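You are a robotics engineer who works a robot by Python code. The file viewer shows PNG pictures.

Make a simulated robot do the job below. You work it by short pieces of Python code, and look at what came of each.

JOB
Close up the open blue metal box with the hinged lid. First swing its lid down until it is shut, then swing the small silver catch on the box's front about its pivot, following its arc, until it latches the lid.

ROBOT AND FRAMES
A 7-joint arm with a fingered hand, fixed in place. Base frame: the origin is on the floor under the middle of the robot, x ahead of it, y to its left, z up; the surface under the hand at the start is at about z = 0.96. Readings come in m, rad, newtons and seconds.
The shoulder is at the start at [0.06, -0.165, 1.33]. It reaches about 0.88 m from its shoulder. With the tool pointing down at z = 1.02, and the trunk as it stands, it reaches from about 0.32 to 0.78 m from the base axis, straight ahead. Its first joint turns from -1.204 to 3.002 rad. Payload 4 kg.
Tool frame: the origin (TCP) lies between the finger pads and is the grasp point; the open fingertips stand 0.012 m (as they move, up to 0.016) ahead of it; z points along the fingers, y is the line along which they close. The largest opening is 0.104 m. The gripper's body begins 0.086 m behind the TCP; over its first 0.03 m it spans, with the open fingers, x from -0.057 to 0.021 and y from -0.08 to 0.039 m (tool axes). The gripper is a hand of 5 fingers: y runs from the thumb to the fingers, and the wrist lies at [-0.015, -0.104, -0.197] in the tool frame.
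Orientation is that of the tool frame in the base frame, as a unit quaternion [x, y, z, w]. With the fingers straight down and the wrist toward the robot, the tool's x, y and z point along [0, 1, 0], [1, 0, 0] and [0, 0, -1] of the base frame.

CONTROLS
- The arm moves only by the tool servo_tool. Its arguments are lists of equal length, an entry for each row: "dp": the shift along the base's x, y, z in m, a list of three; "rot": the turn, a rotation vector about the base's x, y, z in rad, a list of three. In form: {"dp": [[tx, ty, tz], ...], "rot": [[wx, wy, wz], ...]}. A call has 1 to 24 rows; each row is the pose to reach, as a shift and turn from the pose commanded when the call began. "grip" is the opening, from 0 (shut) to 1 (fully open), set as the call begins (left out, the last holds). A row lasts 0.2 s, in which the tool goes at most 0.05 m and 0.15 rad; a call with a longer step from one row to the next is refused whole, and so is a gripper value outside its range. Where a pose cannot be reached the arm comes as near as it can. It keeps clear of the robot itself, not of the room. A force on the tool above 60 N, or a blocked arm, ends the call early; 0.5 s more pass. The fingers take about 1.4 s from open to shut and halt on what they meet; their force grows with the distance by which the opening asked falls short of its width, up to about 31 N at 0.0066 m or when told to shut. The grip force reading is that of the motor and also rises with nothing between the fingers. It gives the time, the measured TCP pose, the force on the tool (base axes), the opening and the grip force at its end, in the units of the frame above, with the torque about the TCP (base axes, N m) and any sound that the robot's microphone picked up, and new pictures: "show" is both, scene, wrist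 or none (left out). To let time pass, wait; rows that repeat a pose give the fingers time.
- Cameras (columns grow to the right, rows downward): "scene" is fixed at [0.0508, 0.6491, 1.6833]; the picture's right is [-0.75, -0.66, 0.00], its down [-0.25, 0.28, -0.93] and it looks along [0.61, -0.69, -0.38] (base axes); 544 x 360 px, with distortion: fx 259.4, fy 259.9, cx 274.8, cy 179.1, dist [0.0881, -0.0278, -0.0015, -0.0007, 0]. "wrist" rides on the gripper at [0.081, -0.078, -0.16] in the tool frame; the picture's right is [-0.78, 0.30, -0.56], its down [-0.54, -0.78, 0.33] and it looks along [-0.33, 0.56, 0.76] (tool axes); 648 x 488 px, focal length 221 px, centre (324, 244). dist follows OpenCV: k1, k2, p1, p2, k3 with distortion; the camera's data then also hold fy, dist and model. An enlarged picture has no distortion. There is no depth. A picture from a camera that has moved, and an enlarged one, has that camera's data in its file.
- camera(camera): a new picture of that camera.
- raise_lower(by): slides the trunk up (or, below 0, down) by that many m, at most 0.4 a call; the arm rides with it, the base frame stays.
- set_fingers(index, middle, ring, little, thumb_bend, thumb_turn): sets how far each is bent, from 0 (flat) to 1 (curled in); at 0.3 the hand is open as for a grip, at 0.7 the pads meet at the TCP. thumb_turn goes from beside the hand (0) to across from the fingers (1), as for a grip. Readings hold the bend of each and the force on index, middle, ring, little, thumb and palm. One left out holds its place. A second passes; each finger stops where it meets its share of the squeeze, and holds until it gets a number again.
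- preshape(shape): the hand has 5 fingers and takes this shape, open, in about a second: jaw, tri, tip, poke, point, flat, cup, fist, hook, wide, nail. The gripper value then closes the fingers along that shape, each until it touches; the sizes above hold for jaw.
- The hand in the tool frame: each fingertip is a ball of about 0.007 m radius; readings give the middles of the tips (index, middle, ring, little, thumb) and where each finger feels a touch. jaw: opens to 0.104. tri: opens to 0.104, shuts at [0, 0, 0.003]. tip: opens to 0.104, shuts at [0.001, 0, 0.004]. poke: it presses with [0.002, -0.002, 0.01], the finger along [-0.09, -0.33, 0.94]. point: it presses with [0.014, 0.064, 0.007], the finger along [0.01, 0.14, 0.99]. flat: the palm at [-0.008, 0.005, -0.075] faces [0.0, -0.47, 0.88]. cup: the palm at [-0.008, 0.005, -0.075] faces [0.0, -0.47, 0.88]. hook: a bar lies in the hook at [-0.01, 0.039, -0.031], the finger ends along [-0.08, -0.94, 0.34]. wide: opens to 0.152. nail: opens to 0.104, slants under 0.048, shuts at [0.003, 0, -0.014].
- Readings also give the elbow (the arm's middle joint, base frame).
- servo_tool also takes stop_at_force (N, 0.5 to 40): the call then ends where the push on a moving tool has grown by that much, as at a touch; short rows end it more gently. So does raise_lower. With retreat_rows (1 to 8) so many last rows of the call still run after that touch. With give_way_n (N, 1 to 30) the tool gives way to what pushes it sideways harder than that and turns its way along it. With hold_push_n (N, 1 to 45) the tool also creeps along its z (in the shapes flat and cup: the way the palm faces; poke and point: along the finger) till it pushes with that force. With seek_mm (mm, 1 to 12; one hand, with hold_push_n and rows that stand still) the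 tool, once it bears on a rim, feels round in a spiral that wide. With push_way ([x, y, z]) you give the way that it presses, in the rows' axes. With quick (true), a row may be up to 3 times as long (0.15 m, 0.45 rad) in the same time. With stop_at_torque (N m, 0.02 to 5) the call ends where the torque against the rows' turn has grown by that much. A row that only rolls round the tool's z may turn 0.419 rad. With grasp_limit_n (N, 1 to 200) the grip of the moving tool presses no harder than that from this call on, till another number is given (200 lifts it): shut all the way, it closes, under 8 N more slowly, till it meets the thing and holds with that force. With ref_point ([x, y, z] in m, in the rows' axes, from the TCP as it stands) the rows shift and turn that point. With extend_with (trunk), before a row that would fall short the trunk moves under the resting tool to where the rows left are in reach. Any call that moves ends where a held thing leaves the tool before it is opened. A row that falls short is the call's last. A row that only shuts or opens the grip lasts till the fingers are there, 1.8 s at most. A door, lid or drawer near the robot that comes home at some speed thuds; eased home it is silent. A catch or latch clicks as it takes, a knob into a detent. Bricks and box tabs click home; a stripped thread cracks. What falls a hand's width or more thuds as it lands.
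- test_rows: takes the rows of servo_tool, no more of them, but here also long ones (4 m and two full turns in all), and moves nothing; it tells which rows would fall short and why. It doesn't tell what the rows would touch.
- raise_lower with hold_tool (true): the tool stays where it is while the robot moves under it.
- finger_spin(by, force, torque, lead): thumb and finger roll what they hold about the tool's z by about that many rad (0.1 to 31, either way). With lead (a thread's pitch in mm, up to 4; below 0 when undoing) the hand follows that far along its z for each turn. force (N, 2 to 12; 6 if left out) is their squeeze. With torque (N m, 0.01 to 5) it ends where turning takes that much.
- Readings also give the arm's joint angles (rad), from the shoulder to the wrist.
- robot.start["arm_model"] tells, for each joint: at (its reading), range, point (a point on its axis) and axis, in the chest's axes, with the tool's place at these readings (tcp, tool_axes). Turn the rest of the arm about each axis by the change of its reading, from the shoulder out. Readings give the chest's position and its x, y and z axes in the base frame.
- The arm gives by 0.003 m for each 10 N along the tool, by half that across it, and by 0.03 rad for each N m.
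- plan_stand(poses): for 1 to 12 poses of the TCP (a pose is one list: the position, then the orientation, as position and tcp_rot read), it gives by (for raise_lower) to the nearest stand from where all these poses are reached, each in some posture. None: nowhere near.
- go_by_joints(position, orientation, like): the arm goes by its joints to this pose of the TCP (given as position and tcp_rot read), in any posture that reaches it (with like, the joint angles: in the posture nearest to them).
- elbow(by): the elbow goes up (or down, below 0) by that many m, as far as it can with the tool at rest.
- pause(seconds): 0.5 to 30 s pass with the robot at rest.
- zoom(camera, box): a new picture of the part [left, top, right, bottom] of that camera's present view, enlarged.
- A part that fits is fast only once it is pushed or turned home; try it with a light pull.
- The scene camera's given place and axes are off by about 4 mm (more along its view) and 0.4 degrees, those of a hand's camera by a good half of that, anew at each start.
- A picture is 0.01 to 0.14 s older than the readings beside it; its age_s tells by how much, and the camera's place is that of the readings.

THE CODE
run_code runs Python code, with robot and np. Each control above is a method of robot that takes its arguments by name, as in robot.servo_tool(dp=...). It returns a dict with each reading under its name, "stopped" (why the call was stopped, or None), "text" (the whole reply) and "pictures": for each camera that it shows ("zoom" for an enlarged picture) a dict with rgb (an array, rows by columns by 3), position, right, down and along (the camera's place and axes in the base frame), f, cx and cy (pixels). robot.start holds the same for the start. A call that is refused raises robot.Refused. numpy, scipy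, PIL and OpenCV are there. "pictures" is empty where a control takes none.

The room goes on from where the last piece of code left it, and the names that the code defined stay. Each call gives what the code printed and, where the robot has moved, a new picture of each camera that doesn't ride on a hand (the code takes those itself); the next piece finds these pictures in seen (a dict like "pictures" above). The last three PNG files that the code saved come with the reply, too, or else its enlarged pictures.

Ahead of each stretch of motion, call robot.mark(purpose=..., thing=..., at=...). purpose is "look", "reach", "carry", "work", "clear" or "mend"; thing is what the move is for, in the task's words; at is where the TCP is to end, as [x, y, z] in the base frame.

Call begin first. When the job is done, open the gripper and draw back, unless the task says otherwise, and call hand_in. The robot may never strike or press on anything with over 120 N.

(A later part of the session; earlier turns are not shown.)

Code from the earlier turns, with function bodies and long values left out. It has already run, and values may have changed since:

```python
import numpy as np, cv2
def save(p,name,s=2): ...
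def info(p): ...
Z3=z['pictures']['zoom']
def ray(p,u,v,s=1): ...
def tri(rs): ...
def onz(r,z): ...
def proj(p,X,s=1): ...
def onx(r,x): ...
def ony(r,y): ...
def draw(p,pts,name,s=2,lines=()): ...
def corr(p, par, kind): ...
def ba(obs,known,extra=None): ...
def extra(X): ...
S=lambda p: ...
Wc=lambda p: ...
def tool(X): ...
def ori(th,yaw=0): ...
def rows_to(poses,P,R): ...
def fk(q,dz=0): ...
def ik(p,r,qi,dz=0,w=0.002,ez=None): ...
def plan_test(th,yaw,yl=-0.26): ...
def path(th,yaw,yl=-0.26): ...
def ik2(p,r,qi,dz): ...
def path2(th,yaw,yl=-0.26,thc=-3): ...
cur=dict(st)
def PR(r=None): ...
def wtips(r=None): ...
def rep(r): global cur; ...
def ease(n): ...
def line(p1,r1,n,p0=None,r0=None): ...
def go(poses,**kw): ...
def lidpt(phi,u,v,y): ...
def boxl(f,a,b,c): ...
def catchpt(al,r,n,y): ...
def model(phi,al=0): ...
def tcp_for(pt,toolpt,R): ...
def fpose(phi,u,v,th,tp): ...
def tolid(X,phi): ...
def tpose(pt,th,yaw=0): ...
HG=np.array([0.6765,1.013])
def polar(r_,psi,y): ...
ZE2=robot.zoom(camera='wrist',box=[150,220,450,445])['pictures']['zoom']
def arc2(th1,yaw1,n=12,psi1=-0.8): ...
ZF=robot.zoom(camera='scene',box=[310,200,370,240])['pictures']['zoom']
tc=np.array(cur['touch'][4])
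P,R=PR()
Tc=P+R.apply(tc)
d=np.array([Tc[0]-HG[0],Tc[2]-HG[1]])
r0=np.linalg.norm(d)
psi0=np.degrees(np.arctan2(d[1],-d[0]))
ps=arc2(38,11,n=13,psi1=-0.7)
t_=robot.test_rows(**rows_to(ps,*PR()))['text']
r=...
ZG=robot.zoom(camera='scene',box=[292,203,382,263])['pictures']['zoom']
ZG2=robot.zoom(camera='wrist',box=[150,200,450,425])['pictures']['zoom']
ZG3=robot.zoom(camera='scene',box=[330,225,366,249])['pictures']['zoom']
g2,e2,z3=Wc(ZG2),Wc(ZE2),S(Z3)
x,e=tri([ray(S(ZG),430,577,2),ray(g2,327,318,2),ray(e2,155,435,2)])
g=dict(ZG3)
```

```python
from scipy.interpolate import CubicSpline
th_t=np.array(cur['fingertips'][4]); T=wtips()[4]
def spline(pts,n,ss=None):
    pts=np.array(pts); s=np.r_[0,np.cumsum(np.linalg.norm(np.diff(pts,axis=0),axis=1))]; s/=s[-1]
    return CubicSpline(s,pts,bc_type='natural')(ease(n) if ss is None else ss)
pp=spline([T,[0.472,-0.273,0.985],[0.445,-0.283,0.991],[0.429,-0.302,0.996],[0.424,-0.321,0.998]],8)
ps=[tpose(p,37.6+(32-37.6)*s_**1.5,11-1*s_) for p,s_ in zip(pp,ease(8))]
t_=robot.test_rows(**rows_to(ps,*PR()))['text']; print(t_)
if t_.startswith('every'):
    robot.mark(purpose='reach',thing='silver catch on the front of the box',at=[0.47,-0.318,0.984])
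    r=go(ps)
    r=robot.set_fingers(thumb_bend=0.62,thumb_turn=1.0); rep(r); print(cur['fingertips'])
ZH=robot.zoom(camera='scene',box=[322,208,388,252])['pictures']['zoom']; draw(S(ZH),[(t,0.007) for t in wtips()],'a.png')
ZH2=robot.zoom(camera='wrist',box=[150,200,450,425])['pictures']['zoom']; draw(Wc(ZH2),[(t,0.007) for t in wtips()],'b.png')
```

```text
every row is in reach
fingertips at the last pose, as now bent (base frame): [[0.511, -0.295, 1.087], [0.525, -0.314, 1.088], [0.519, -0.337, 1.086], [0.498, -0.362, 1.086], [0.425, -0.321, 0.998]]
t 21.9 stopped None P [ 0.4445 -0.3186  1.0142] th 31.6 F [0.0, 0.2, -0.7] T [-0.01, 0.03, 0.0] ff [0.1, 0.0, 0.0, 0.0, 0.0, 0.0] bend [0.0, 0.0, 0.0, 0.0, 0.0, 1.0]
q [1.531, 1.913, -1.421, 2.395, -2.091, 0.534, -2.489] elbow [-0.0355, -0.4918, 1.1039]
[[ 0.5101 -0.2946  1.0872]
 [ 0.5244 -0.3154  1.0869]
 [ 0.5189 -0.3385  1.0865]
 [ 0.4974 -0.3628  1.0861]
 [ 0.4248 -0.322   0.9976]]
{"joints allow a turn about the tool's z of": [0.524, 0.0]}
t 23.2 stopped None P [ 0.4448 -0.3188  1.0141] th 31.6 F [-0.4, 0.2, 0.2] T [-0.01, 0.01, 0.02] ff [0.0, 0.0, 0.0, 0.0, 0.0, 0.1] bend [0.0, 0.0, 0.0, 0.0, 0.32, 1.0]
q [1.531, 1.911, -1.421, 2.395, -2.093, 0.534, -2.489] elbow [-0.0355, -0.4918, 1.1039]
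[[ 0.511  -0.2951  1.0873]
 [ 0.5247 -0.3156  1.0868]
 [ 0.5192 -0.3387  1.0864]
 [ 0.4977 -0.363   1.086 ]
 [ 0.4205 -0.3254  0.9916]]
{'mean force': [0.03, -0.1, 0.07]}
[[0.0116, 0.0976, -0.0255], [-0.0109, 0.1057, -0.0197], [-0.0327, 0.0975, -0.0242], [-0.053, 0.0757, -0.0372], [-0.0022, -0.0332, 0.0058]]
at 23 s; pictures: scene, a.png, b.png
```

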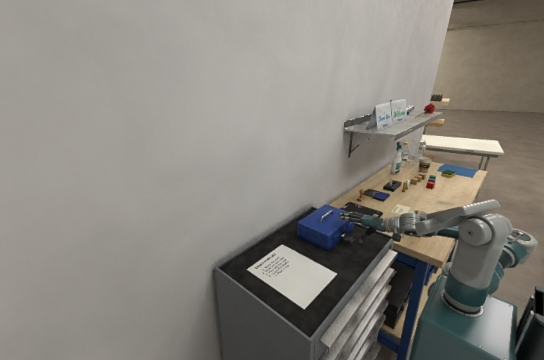

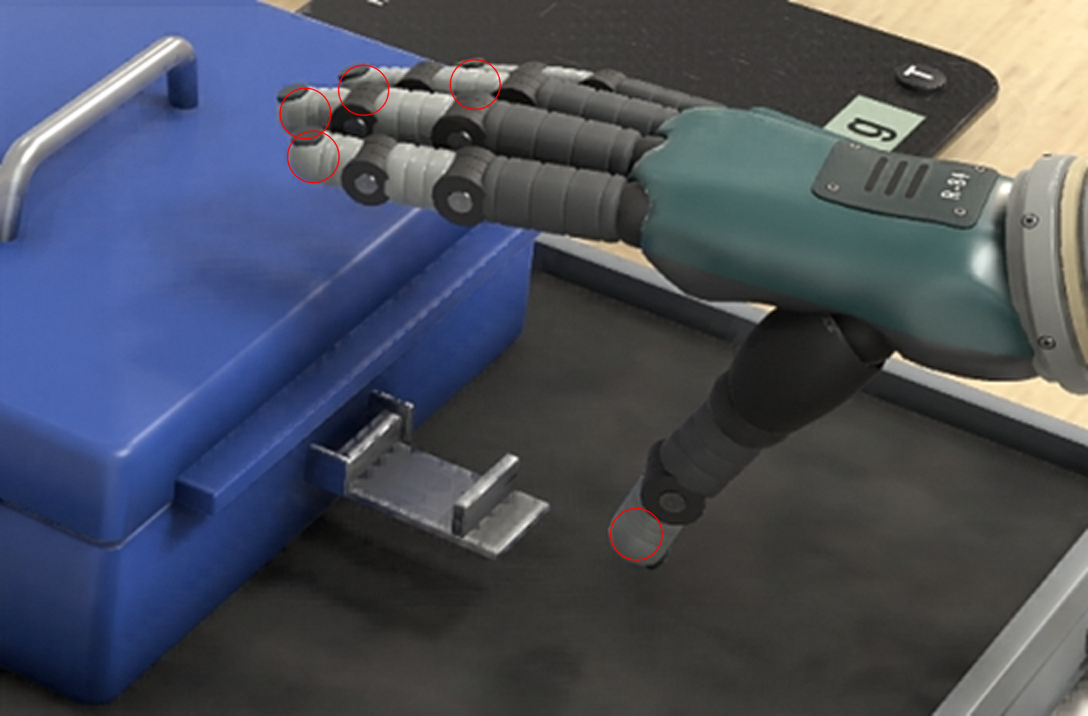

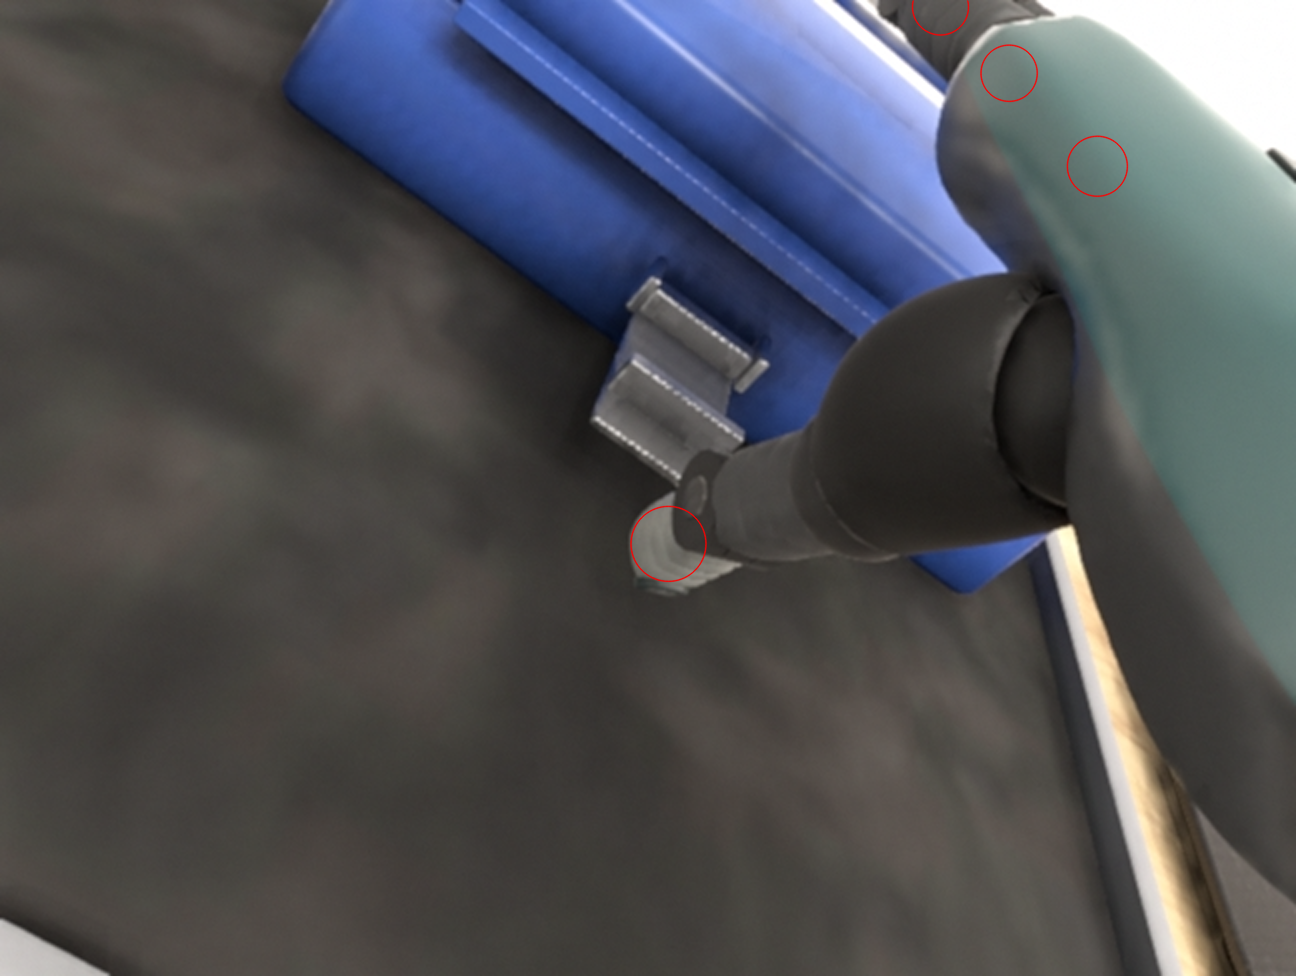

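```python
P,R=PR()
r=go(line(P+[0,0.002,-0.013],R,5)); print(cur['fingertips'])
ZI=robot.zoom(camera='scene',box=[334,216,376,244])['pictures']['zoom']; draw(S(ZI),[(t,0.007) for t in wtips()],'a.png')
ZI2=robot.zoom(camera='wrist',box=[240,240,400,360])['pictures']['zoom']; draw(Wc(ZI2),[(t,0.007) for t in wtips()],'b.png')
```

```text
t 24.5 stopped None P [ 0.4455 -0.3158  1.0012] th 31.6 F [-0.5, -0.4, -0.6] T [-0.02, -0.01, -0.02] ff [0.0, 0.0, 0.0, 0.0, 0.0, 0.1] bend [0.0, 0.0, 0.0, 0.0, 0.32, 1.0]
q [1.529, 1.909, -1.47, 2.402, -2.173, 0.51, -2.438] elbow [-0.0348, -0.4919, 1.1071]
[[ 0.5106 -0.292   1.0714]
 [ 0.5254 -0.3126  1.0739]
 [ 0.5199 -0.3357  1.0735]
 [ 0.4984 -0.36    1.0731]
 [ 0.4238 -0.3216  0.98  ]]
{"joints allow a turn about the tool's z of": [0.349, 0.0]}
[[0.0119, 0.0951, -0.0235], [-0.0109, 0.1057, -0.0197], [-0.0327, 0.0975, -0.0242], [-0.053, 0.0757, -0.0372], [-0.0019, -0.0302, 0.0062]]
at 25 s; pictures: scene, a.png, b.png
```

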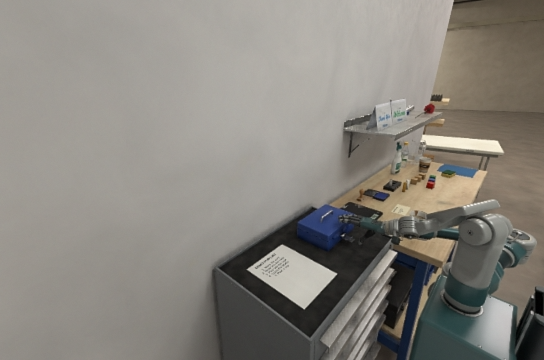

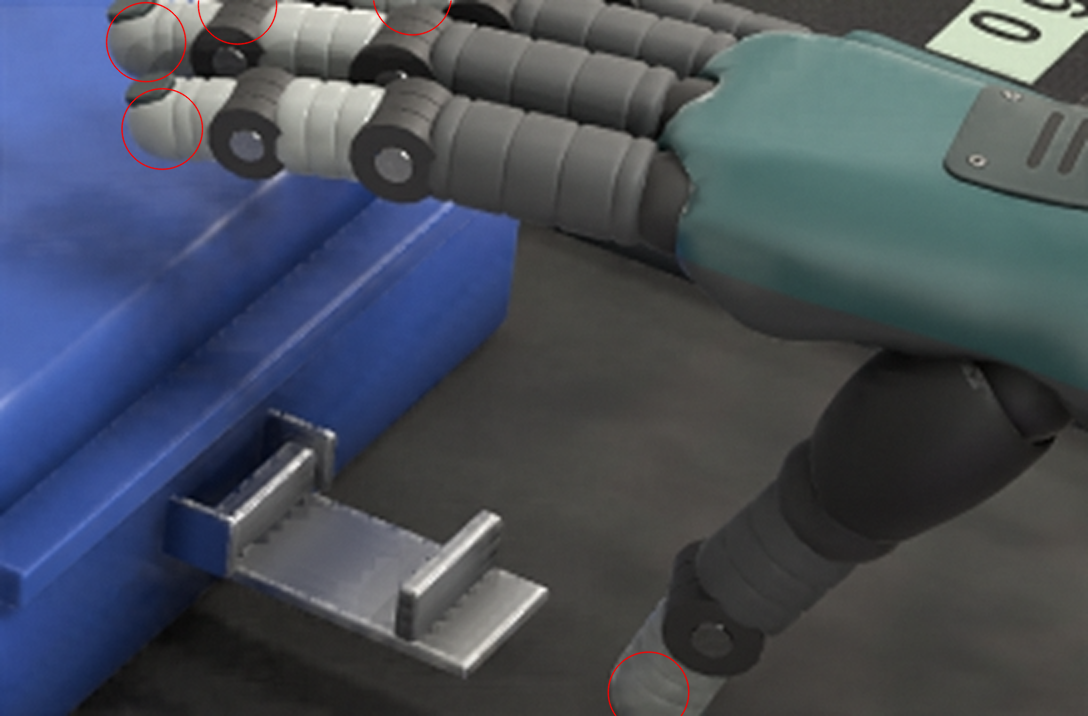

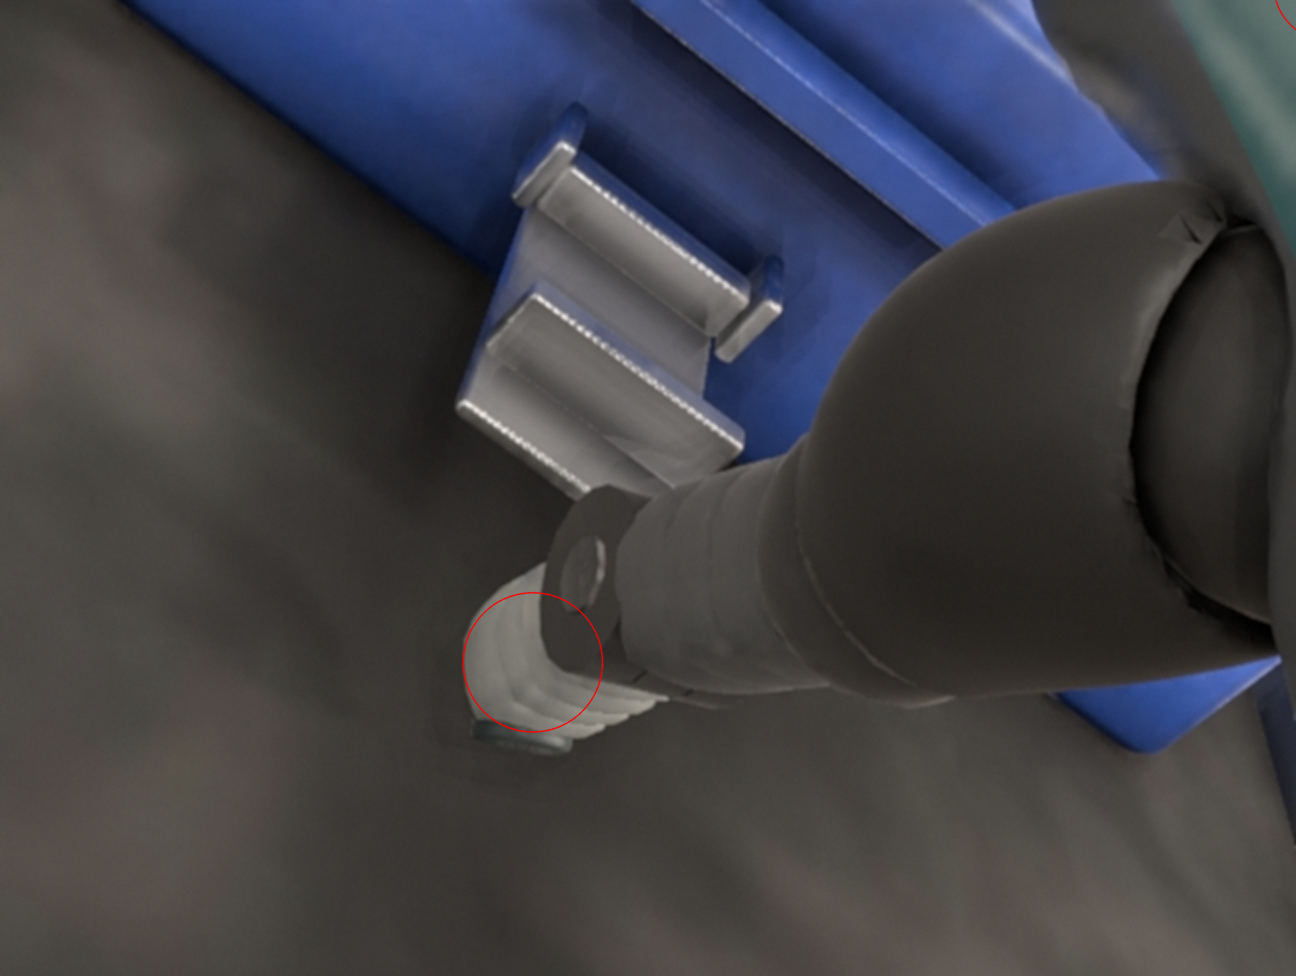

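```python
r=robot.set_fingers(thumb_bend=0.65); rep(r); print(cur['fingertips'], cur['finger_force'])
ZI=robot.zoom(camera='scene',box=[334,220,376,248])['pictures']['zoom']; draw(S(ZI),[(t,0.007) for t in wtips()],'a.png')
ZI2=robot.zoom(camera='wrist',box=[240,240,400,360])['pictures']['zoom']; draw(Wc(ZI2),[(t,0.007) for t in wtips()],'b.png')
```

```text
t 25.8 stopped None P [ 0.4455 -0.3159  1.0014] th 31.6 F [-0.6, 0.4, 0.6] T [-0.01, 0.01, 0.0] ff [0.0, 0.1, 0.0, 0.2, 0.1, 0.0] bend [0.0, 0.0, 0.0, 0.0, 0.32, 1.0]
q [1.529, 1.909, -1.47, 2.4, -2.171, 0.51, -2.438] elbow [-0.0348, -0.4919, 1.1071]
[[ 0.5106 -0.2921  1.0716]
 [ 0.5254 -0.3127  1.0741]
 [ 0.5199 -0.3358  1.0737]
 [ 0.4984 -0.3601  1.0733]
 [ 0.4282 -0.3208  0.9832]]
{'mean force': [-0.12, -0.1, -0.13]}
[[0.0119, 0.0951, -0.0235], [-0.0109, 0.1057, -0.0197], [-0.0327, 0.0975, -0.0242], [-0.053, 0.0757, -0.0372], [-0.0018, -0.0248, 0.006]] 0.1
at 26 s; pictures: scene, a.png, b.png
```

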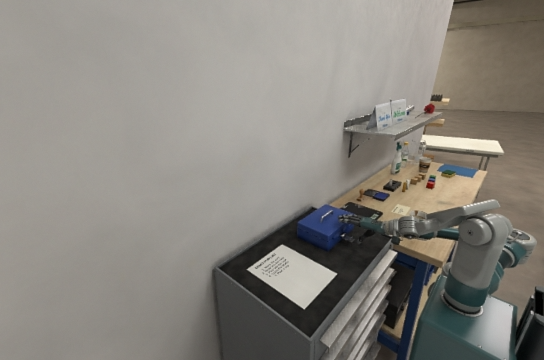

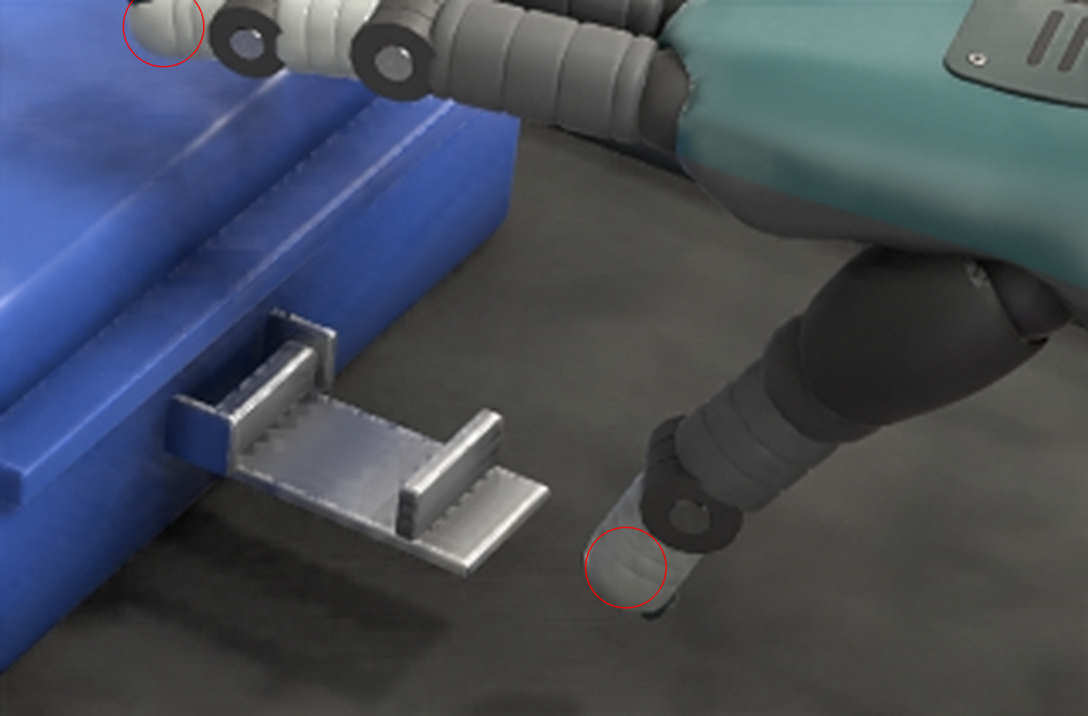

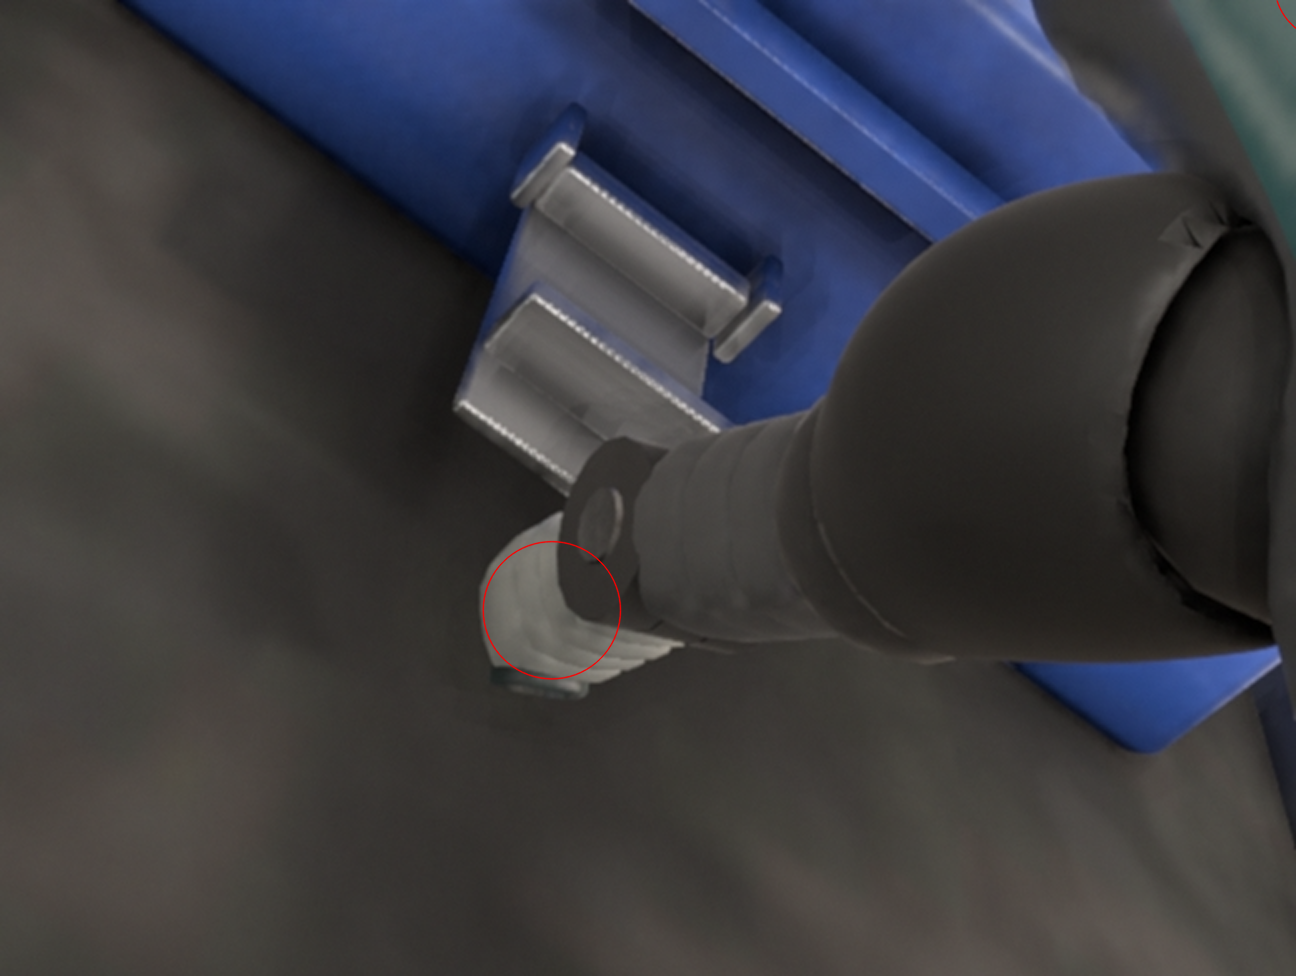

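```python
P,R=PR()
x,e=tri([ray(S(ZI),690,517,2),ray(Wc(ZI2),600,524,2)]); print('IP',x,e,R.inv().apply(x-P))
for n,a,b,c in [('tip L',(658,514),(812,817),(461,404)),('tooth L',(600,427),(854,712),(536,296)),('br L top',(386,338),(838,560),(569,146))]:
    x,e=tri([ray(z3,*a,2),ray(g2,*b,2),ray(Wc(ZI2),*c,2)]); print(n,x,np.round(e,4))
th_t=np.array(cur['fingertips'][4]); T=wtips()[4]
PV=np.array([0.499,0.9865]); YC=-0.321
pp=spline([T,[0.434,YC,0.9745],[0.4435,YC,0.9705]],6)
for TH,YW in ((42,10),(42,12),(45,12),(40,10)):
    ps=[tpose(p,31.6+(TH-31.6)*s_,10+(YW-10)*s_) for p,s_ in zip(pp,ease(6))]
    rest=[tpose(catchpt(a,0.043,-0.0155,YC),TH-(TH-34)*a/90,YW) for a in (15,30,45,60,75,90)]
    print(TH,YW,robot.test_rows(**rows_to(ps+rest,*PR()))['text'].split('\n')[0])
    q=np.array(cur['joint angles'])
    for i,(p,r_) in enumerate(ps+rest):
        q,e,pts=ik2(np.array(p),r_,q,-0.23)
        if i in (5,8,11): print('  ',np.round(q,2),round(e,4),np.round(pts[3],2),np.round(pts[5],2))
```

```text
IP [ 0.4152 -0.3126  1.0041] [np.float64(0.00012773840177481293), np.float64(0.00012773840177470423)] [ 0.0084 -0.0234 -0.0178]
tip L [ 0.4501 -0.3041  0.9817] [0.0005 0.0009 0.0006]
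tooth L [ 0.4608 -0.3041  0.9922] [0.0006 0.0012 0.0008]
br L top [ 0.4949 -0.3021  0.9929] [0.0003 0.0007 0.0004]
42 10 every row is in reach
   [ 1.93  1.97 -1.97  2.38 -2.5   0.36 -2.33] 0.0 [-0.04 -0.48  1.05] [ 0.25 -0.37  1.07]
   [ 1.48  1.86 -1.43  2.34 -2.32  0.41 -2.31] 0.0 [-0.02 -0.5   1.11] [ 0.27 -0.37  1.12]
   [ 0.72  1.86 -0.67  2.24 -2.19  0.39 -2.25] 0.0 [ 0.02 -0.49  1.17] [ 0.31 -0.37  1.15]
42 12 every row is in reach
   [ 1.84  1.96 -1.9   2.36 -2.45  0.3  -2.36] 0.0 [-0.05 -0.49  1.06] [ 0.26 -0.37  1.07]
   [ 1.33  1.88 -1.31  2.32 -2.28  0.33 -2.33] 0.0 [-0.02 -0.49  1.12] [ 0.28 -0.37  1.12]
   [ 0.61  1.91 -0.6   2.22 -2.17  0.29 -2.25] 0.0 [ 0.01 -0.49  1.19] [ 0.31 -0.37  1.15]
45 12 every row is in reach
   [ 1.98  2.   -2.03  2.37 -2.49  0.27 -2.39] 0.0 [-0.05 -0.48  1.04] [ 0.25 -0.38  1.06]
   [ 1.46  1.88 -1.44  2.33 -2.31  0.33 -2.33] 0.0 [-0.02 -0.49  1.11] [ 0.27 -0.37  1.11]
   [ 0.61  1.91 -0.6   2.22 -2.16  0.29 -2.25] 0.0 [ 0.01 -0.49  1.19] [ 0.31 -0.37  1.15]
40 10 every row is in reach
   [ 1.84  1.94 -1.87  2.38 -2.47  0.38 -2.32] 0.0 [-0.04 -0.49  1.07] [ 0.26 -0.37  1.07]
   [ 1.4   1.86 -1.35  2.33 -2.29  0.41 -2.3 ] 0.0 [-0.02 -0.5   1.12] [ 0.28 -0.37  1.12]
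   [ 0.72  1.86 -0.67  2.24 -2.19  0.39 -2.25] 0.0 [ 0.02 -0.49  1.17] [ 0.31 -0.37  1.15]
at 26 s; pictures: scene
```

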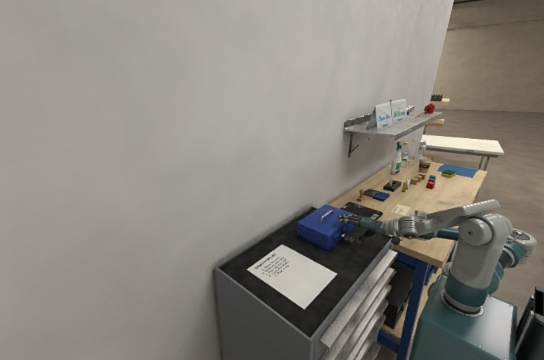

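```python
PV=np.array([0.498,0.987]); YC=-0.3205
pp=spline([T,[0.4335,YC,0.9755],[0.4425,YC,0.971]],6)
ps=[tpose(p,31.6+(44-31.6)*s_,10+1*s_) for p,s_ in zip(pp,ease(6))]
robot.mark(purpose='reach',thing='silver catch on the front of the box',at=[float(v) for v in ps[-1][0]])
r=go(ps); print(cur['fingertips'])
ZJ=robot.zoom(camera='scene',box=[334,224,376,252])['pictures']['zoom']; g=dict(S(ZJ)); g['rgb']=(255*(ZJ['rgb']/255.)**0.7).astype(np.uint8); draw(g,[(t,0.007) for t in wtips()],'a.png')
ZJ2=robot.zoom(camera='wrist',box=[240,250,400,370])['pictures']['zoom']; draw(Wc(ZJ2),[(t,0.007) for t in wtips()],'b.png')
```

```text
t 27.5 stopped None P [ 0.4558 -0.3154  0.993 ] th 43.7 F [1.7, -0.7, 3.2] T [-0.02, 0.05, 0.02] ff [0.0, 0.0, 0.0, 0.0, 2.6, 0.0] bend [0.0, 0.0, 0.0, 0.0, 0.32, 1.0]
q [1.881, 1.974, -1.957, 2.391, -2.665, 0.3, -2.187] elbow [-0.0441, -0.4851, 1.0587]
[[ 0.5042 -0.2937  1.0762]
 [ 0.5187 -0.314   1.0809]
 [ 0.5141 -0.3372  1.0784]
 [ 0.4938 -0.3619  1.0725]
 [ 0.441  -0.3202  0.9696]]
{'touch': [None, None, None, None, [0.0005, -0.0359, 0.0111]], "joints allow a turn about the tool's z of": [0.349, -0.175]}
[[0.0119, 0.0951, -0.0235], [-0.0109, 0.1057, -0.0197], [-0.0327, 0.0975, -0.0242], [-0.053, 0.0757, -0.0372], [-0.0018, -0.0274, 0.006]]
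at 27 s; pictures: scene, a.png, b.png
```

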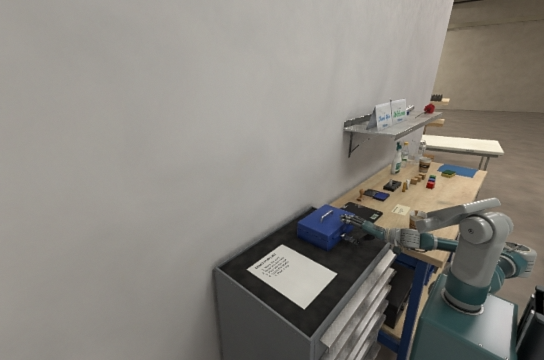

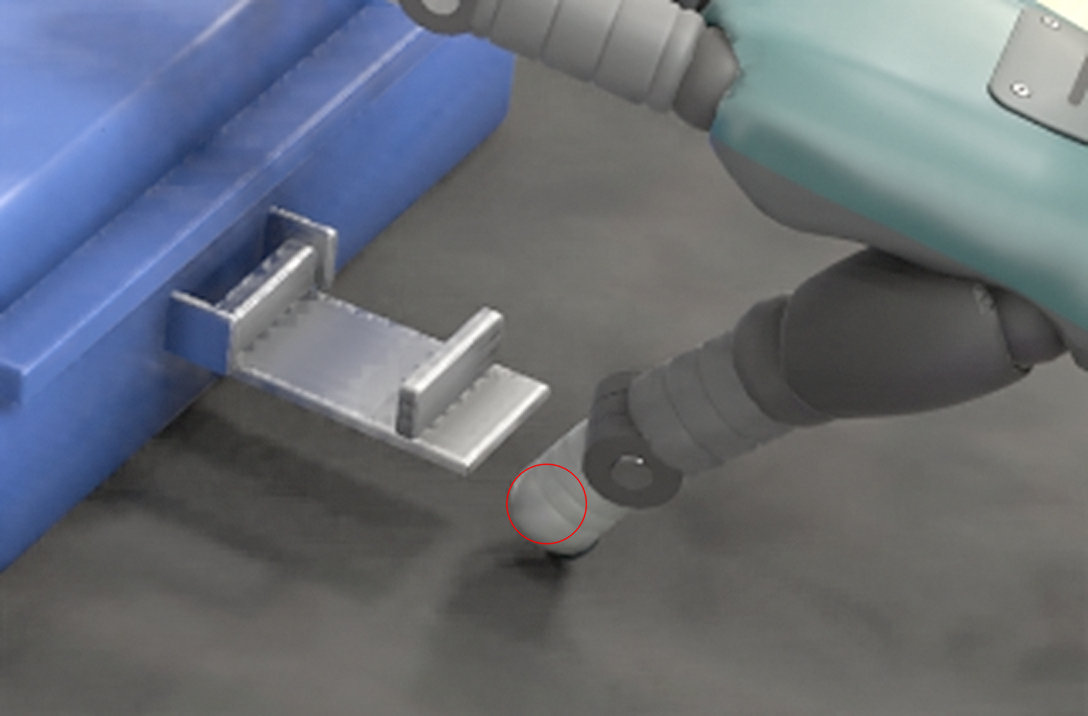

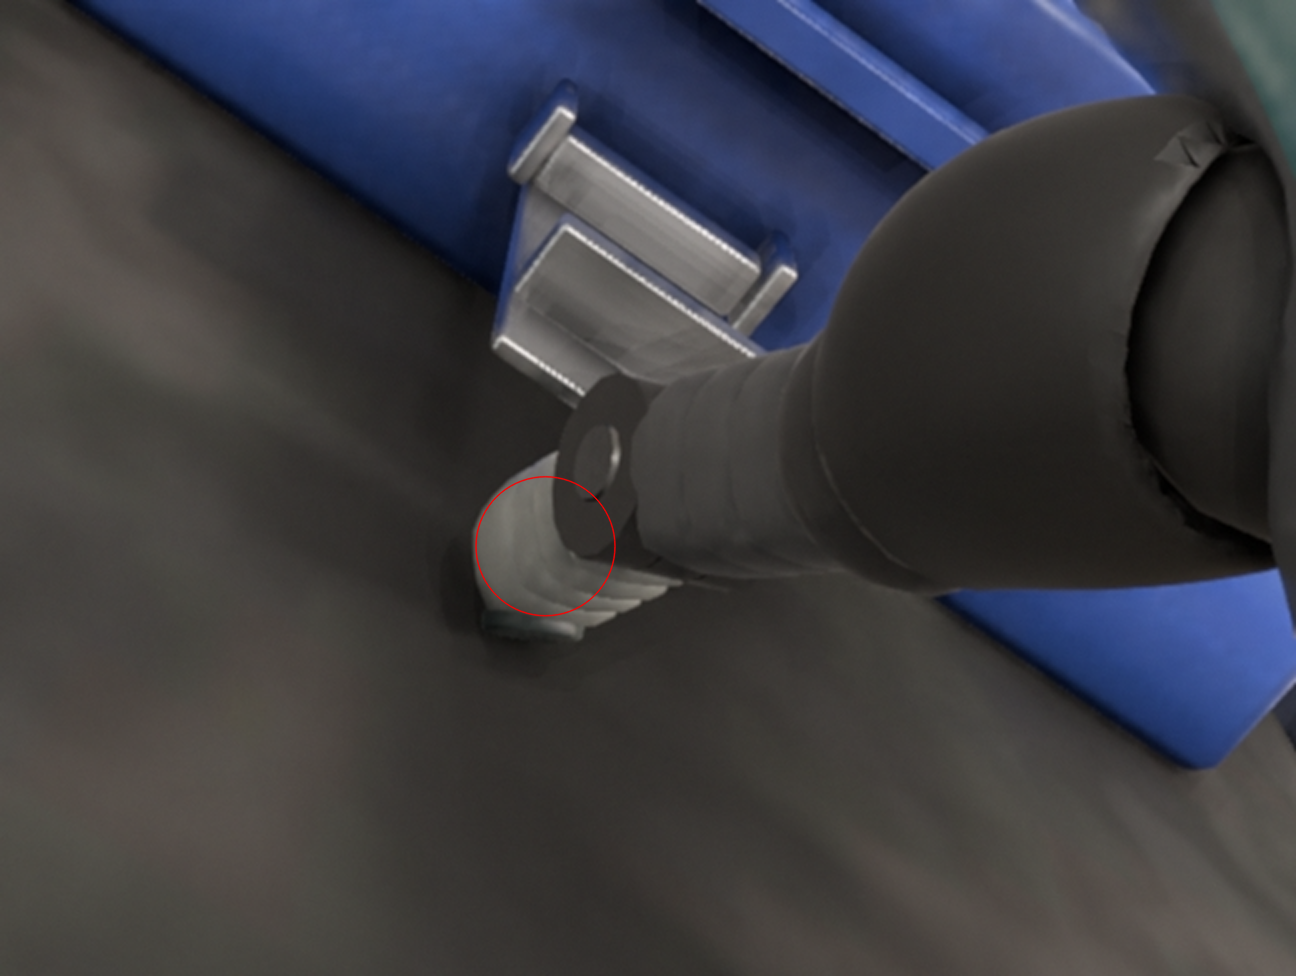

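```python
th_t=np.array([-0.0018,-0.028,0.006])
def cen(a):
    if a<=48:
        e=catchpt(a,0.0468,-0.0075,YC); k=np.clip((a-22)/26,0,1)
        return e-np.array([0.002-0.002*k,0,0.0083+0.0015*k])
    return catchpt(a,0.0405,-0.0152,YC)
print([cen(a) for a in (0,20,40,48,48.1,90)])
pts=[np.array([0.4445,YC,0.9708]),np.array([0.448,YC,0.9710]),cen(2)+[0.0005,0,0]]+[cen(a) for a in (7,14,22,30,36,40)]
ps=[tpose(p,43.7-2*(i/8)**2,11) for i,p in enumerate(pts)]
t_=robot.test_rows(**rows_to(ps,*PR()))['text']; print(t_)
if t_.startswith('every'):
    robot.mark(purpose='work',thing='silver catch on the front of the box',at=[float(v) for v in tpose(cen(90),38,11)[0]])
    r=go(ps); print(cur['fingertips'])
ZK=robot.zoom(camera='scene',box=[330,220,372,248])['pictures']['zoom']; g=dict(S(ZK)); g['rgb']=(255*(ZK['rgb']/255.)**0.7).astype(np.uint8); draw(g,[(t,0.007) for t in wtips()],'a.png',lines=model(0,40)[-12:])
ZK2=robot.zoom(camera='wrist',box=[240,250,400,370])['pictures']['zoom']; draw(Wc(ZK2),[(t,0.007) for t in wtips()],'b.png')
```

```text
[array([ 0.4492, -0.3205,  0.9712]), array([ 0.4495, -0.3205,  0.9877]), array([ 0.4567, -0.3205,  1.002 ]), array([ 0.4611, -0.3205,  1.007 ]), array([ 0.4596, -0.3205,  1.007 ]), array([ 0.4828, -0.3205,  1.0275])]
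every row is in reach
fingertips at the last pose, as now bent (base frame): [[0.525, -0.294, 1.106], [0.539, -0.314, 1.11], [0.534, -0.337, 1.107], [0.514, -0.362, 1.103], [0.456, -0.321, 1.002]]
t 29.7 stopped None P [ 0.473  -0.3149  1.0242] th 40.9 F [0.3, 0.3, 0.1] T [0.02, 0.01, -0.02] ff [0.0, 0.0, 0.0, 0.0, 0.0, 0.1] bend [0.0, 0.0, 0.0, 0.0, 0.32, 1.0]
q [1.799, 1.881, -1.747, 2.358, -2.393, 0.407, -2.321] elbow [-0.0203, -0.4959, 1.0753]
[[ 0.5257 -0.2929  1.1047]
 [ 0.5402 -0.3134  1.1088]
 [ 0.5353 -0.3365  1.1068]
 [ 0.5145 -0.3611  1.1021]
 [ 0.452  -0.3259  0.9971]]
{"joints allow a turn about the tool's z of": [5.76, 0.0]}
[[0.0119, 0.0951, -0.0235], [-0.0109, 0.1057, -0.0197], [-0.0327, 0.0975, -0.0242], [-0.053, 0.0757, -0.0372], [-0.0069, -0.0349, 0.0054]]
at 30 s; pictures: scene, a.png, b.png
```

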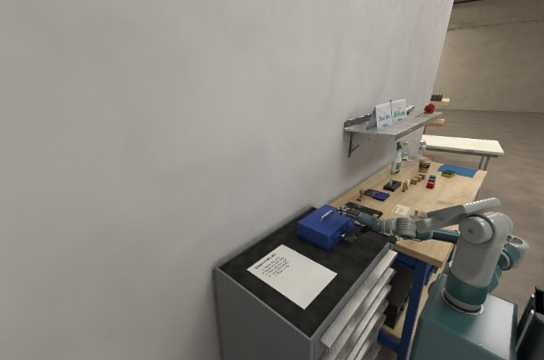

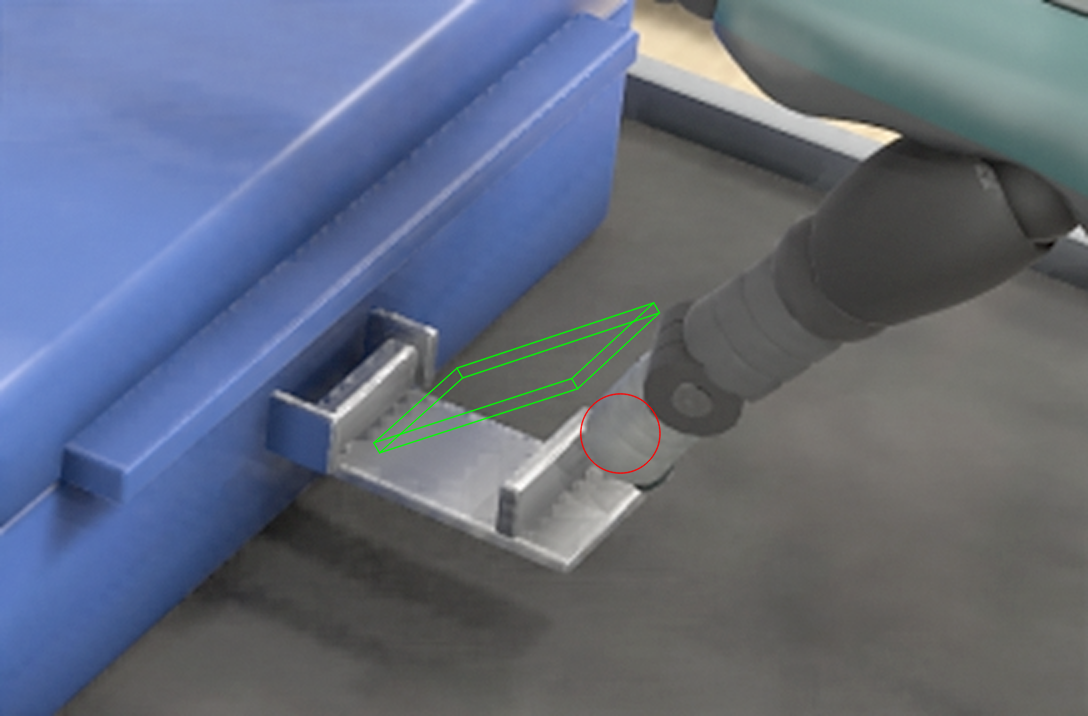

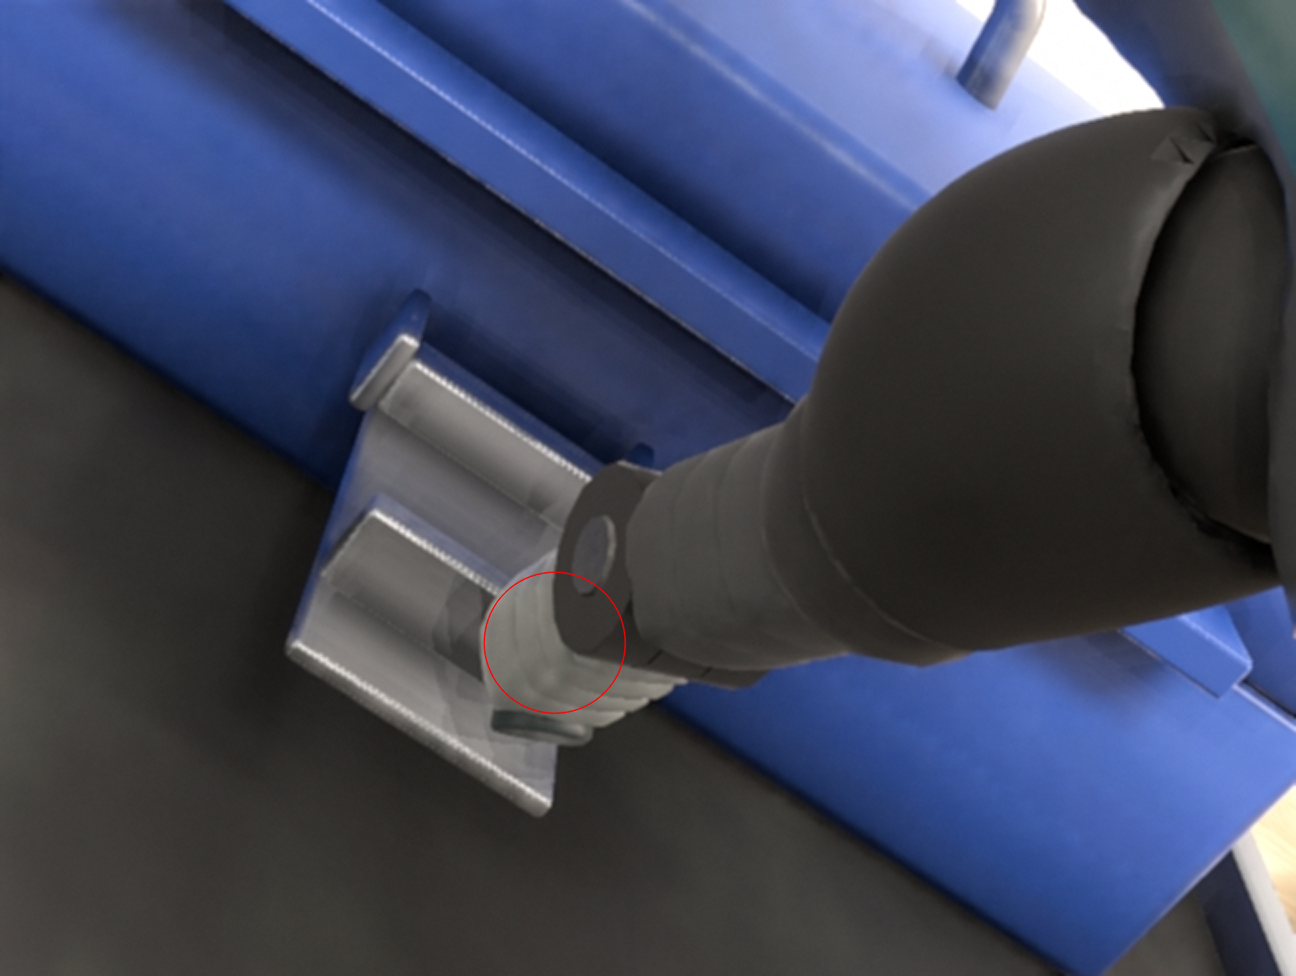

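```python
th_t=np.array(cur['fingertips'][4]); T=wtips()[4]
pp=spline([T,[0.439,-0.323,0.992],[0.433,YC,0.981],[0.438,YC,0.9715],[0.4495,YC,0.9703]],9)
print(pp)
ps=[tpose(p,40.9+(44.5-40.9)*min(1,1.3*s_),11) for p,s_ in zip(pp,ease(9))]
t_=robot.test_rows(**rows_to(ps,*PR()))['text']; print(t_)
if t_.startswith('every'):
    robot.mark(purpose='mend',thing='silver catch on the front of the box',at=[float(v) for v in ps[-1][0]])
    r=go(ps); print(cur['fingertips'])
def look(al=None):
    global ZK,ZK2
    ZK=robot.zoom(camera='scene',box=[330,222,372,250])['pictures']['zoom']; g=dict(S(ZK)); g['rgb']=(255*(ZK['rgb']/255.)**0.7).astype(np.uint8)
    L=boxl(lambda r,n,y:catchpt(al,r,n,y),(0.002,0.0468),(-0.0075,-0.0058),(-0.3048,-0.3365)) if al is not None else []
    draw(g,[(wtips()[4],0.007)],'a.png',lines=L)
    ZK2=robot.zoom(camera='wrist',box=[240,250,400,370])['pictures']['zoom']; draw(Wc(ZK2),[(wtips()[4],0.007)],'b.png',lines=L)
    if cur.get('touch') and cur['touch'][4]: P,R=PR(); print('touch world',P+R.apply(cur['touch'][4]))
look(0)
```

```text
[[ 0.4486 -0.3252  0.9962]
 [ 0.4439 -0.3242  0.9947]
 [ 0.4387 -0.3229  0.9918]
 [ 0.4344 -0.3214  0.9867]
 [ 0.4331 -0.3204  0.9799]
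 [ 0.4357 -0.3204  0.9735]
 [ 0.4406 -0.3206  0.9704]
 [ 0.4456 -0.3205  0.97  ]
 [ 0.4495 -0.3205  0.9703]]
every row is in reach
fingertips at the last pose, as now bent (base frame): [[0.516, -0.289, 1.084], [0.53, -0.309, 1.088], [0.525, -0.332, 1.084], [0.506, -0.357, 1.079], [0.449, -0.322, 0.971]]
t 31.9 stopped None P [ 0.4678 -0.3092  0.998 ] th 44.1 F [0.6, 0.4, 1.6] T [-0.02, 0.01, 0.05] ff [0.0, 0.1, 0.0, 0.1, 1.1, 0.1] bend [0.0, 0.0, 0.0, 0.0, 0.32, 1.0]
q [1.962, 1.93, -2.009, 2.375, -2.669, 0.339, -2.18] elbow [-0.0328, -0.4904, 1.0547]
[[ 0.5157 -0.2873  1.0815]
 [ 0.5301 -0.3077  1.0863]
 [ 0.5255 -0.3309  1.0838]
 [ 0.5053 -0.3556  1.0778]
 [ 0.4454 -0.3155  0.9681]]
{'touch': [None, None, None, None, [0.0007, -0.0447, 0.011]], "joints allow a turn about the tool's z of": [0.524, -0.175]}
[[0.0119, 0.0951, -0.0235], [-0.0109, 0.1057, -0.0197], [-0.0327, 0.0975, -0.0242], [-0.053, 0.0757, -0.0372], [-0.0018, -0.0375, 0.005]]
touch world [ 0.444  -0.3133  0.9588]
at 32 s; pictures: scene, a.png, b.png
```

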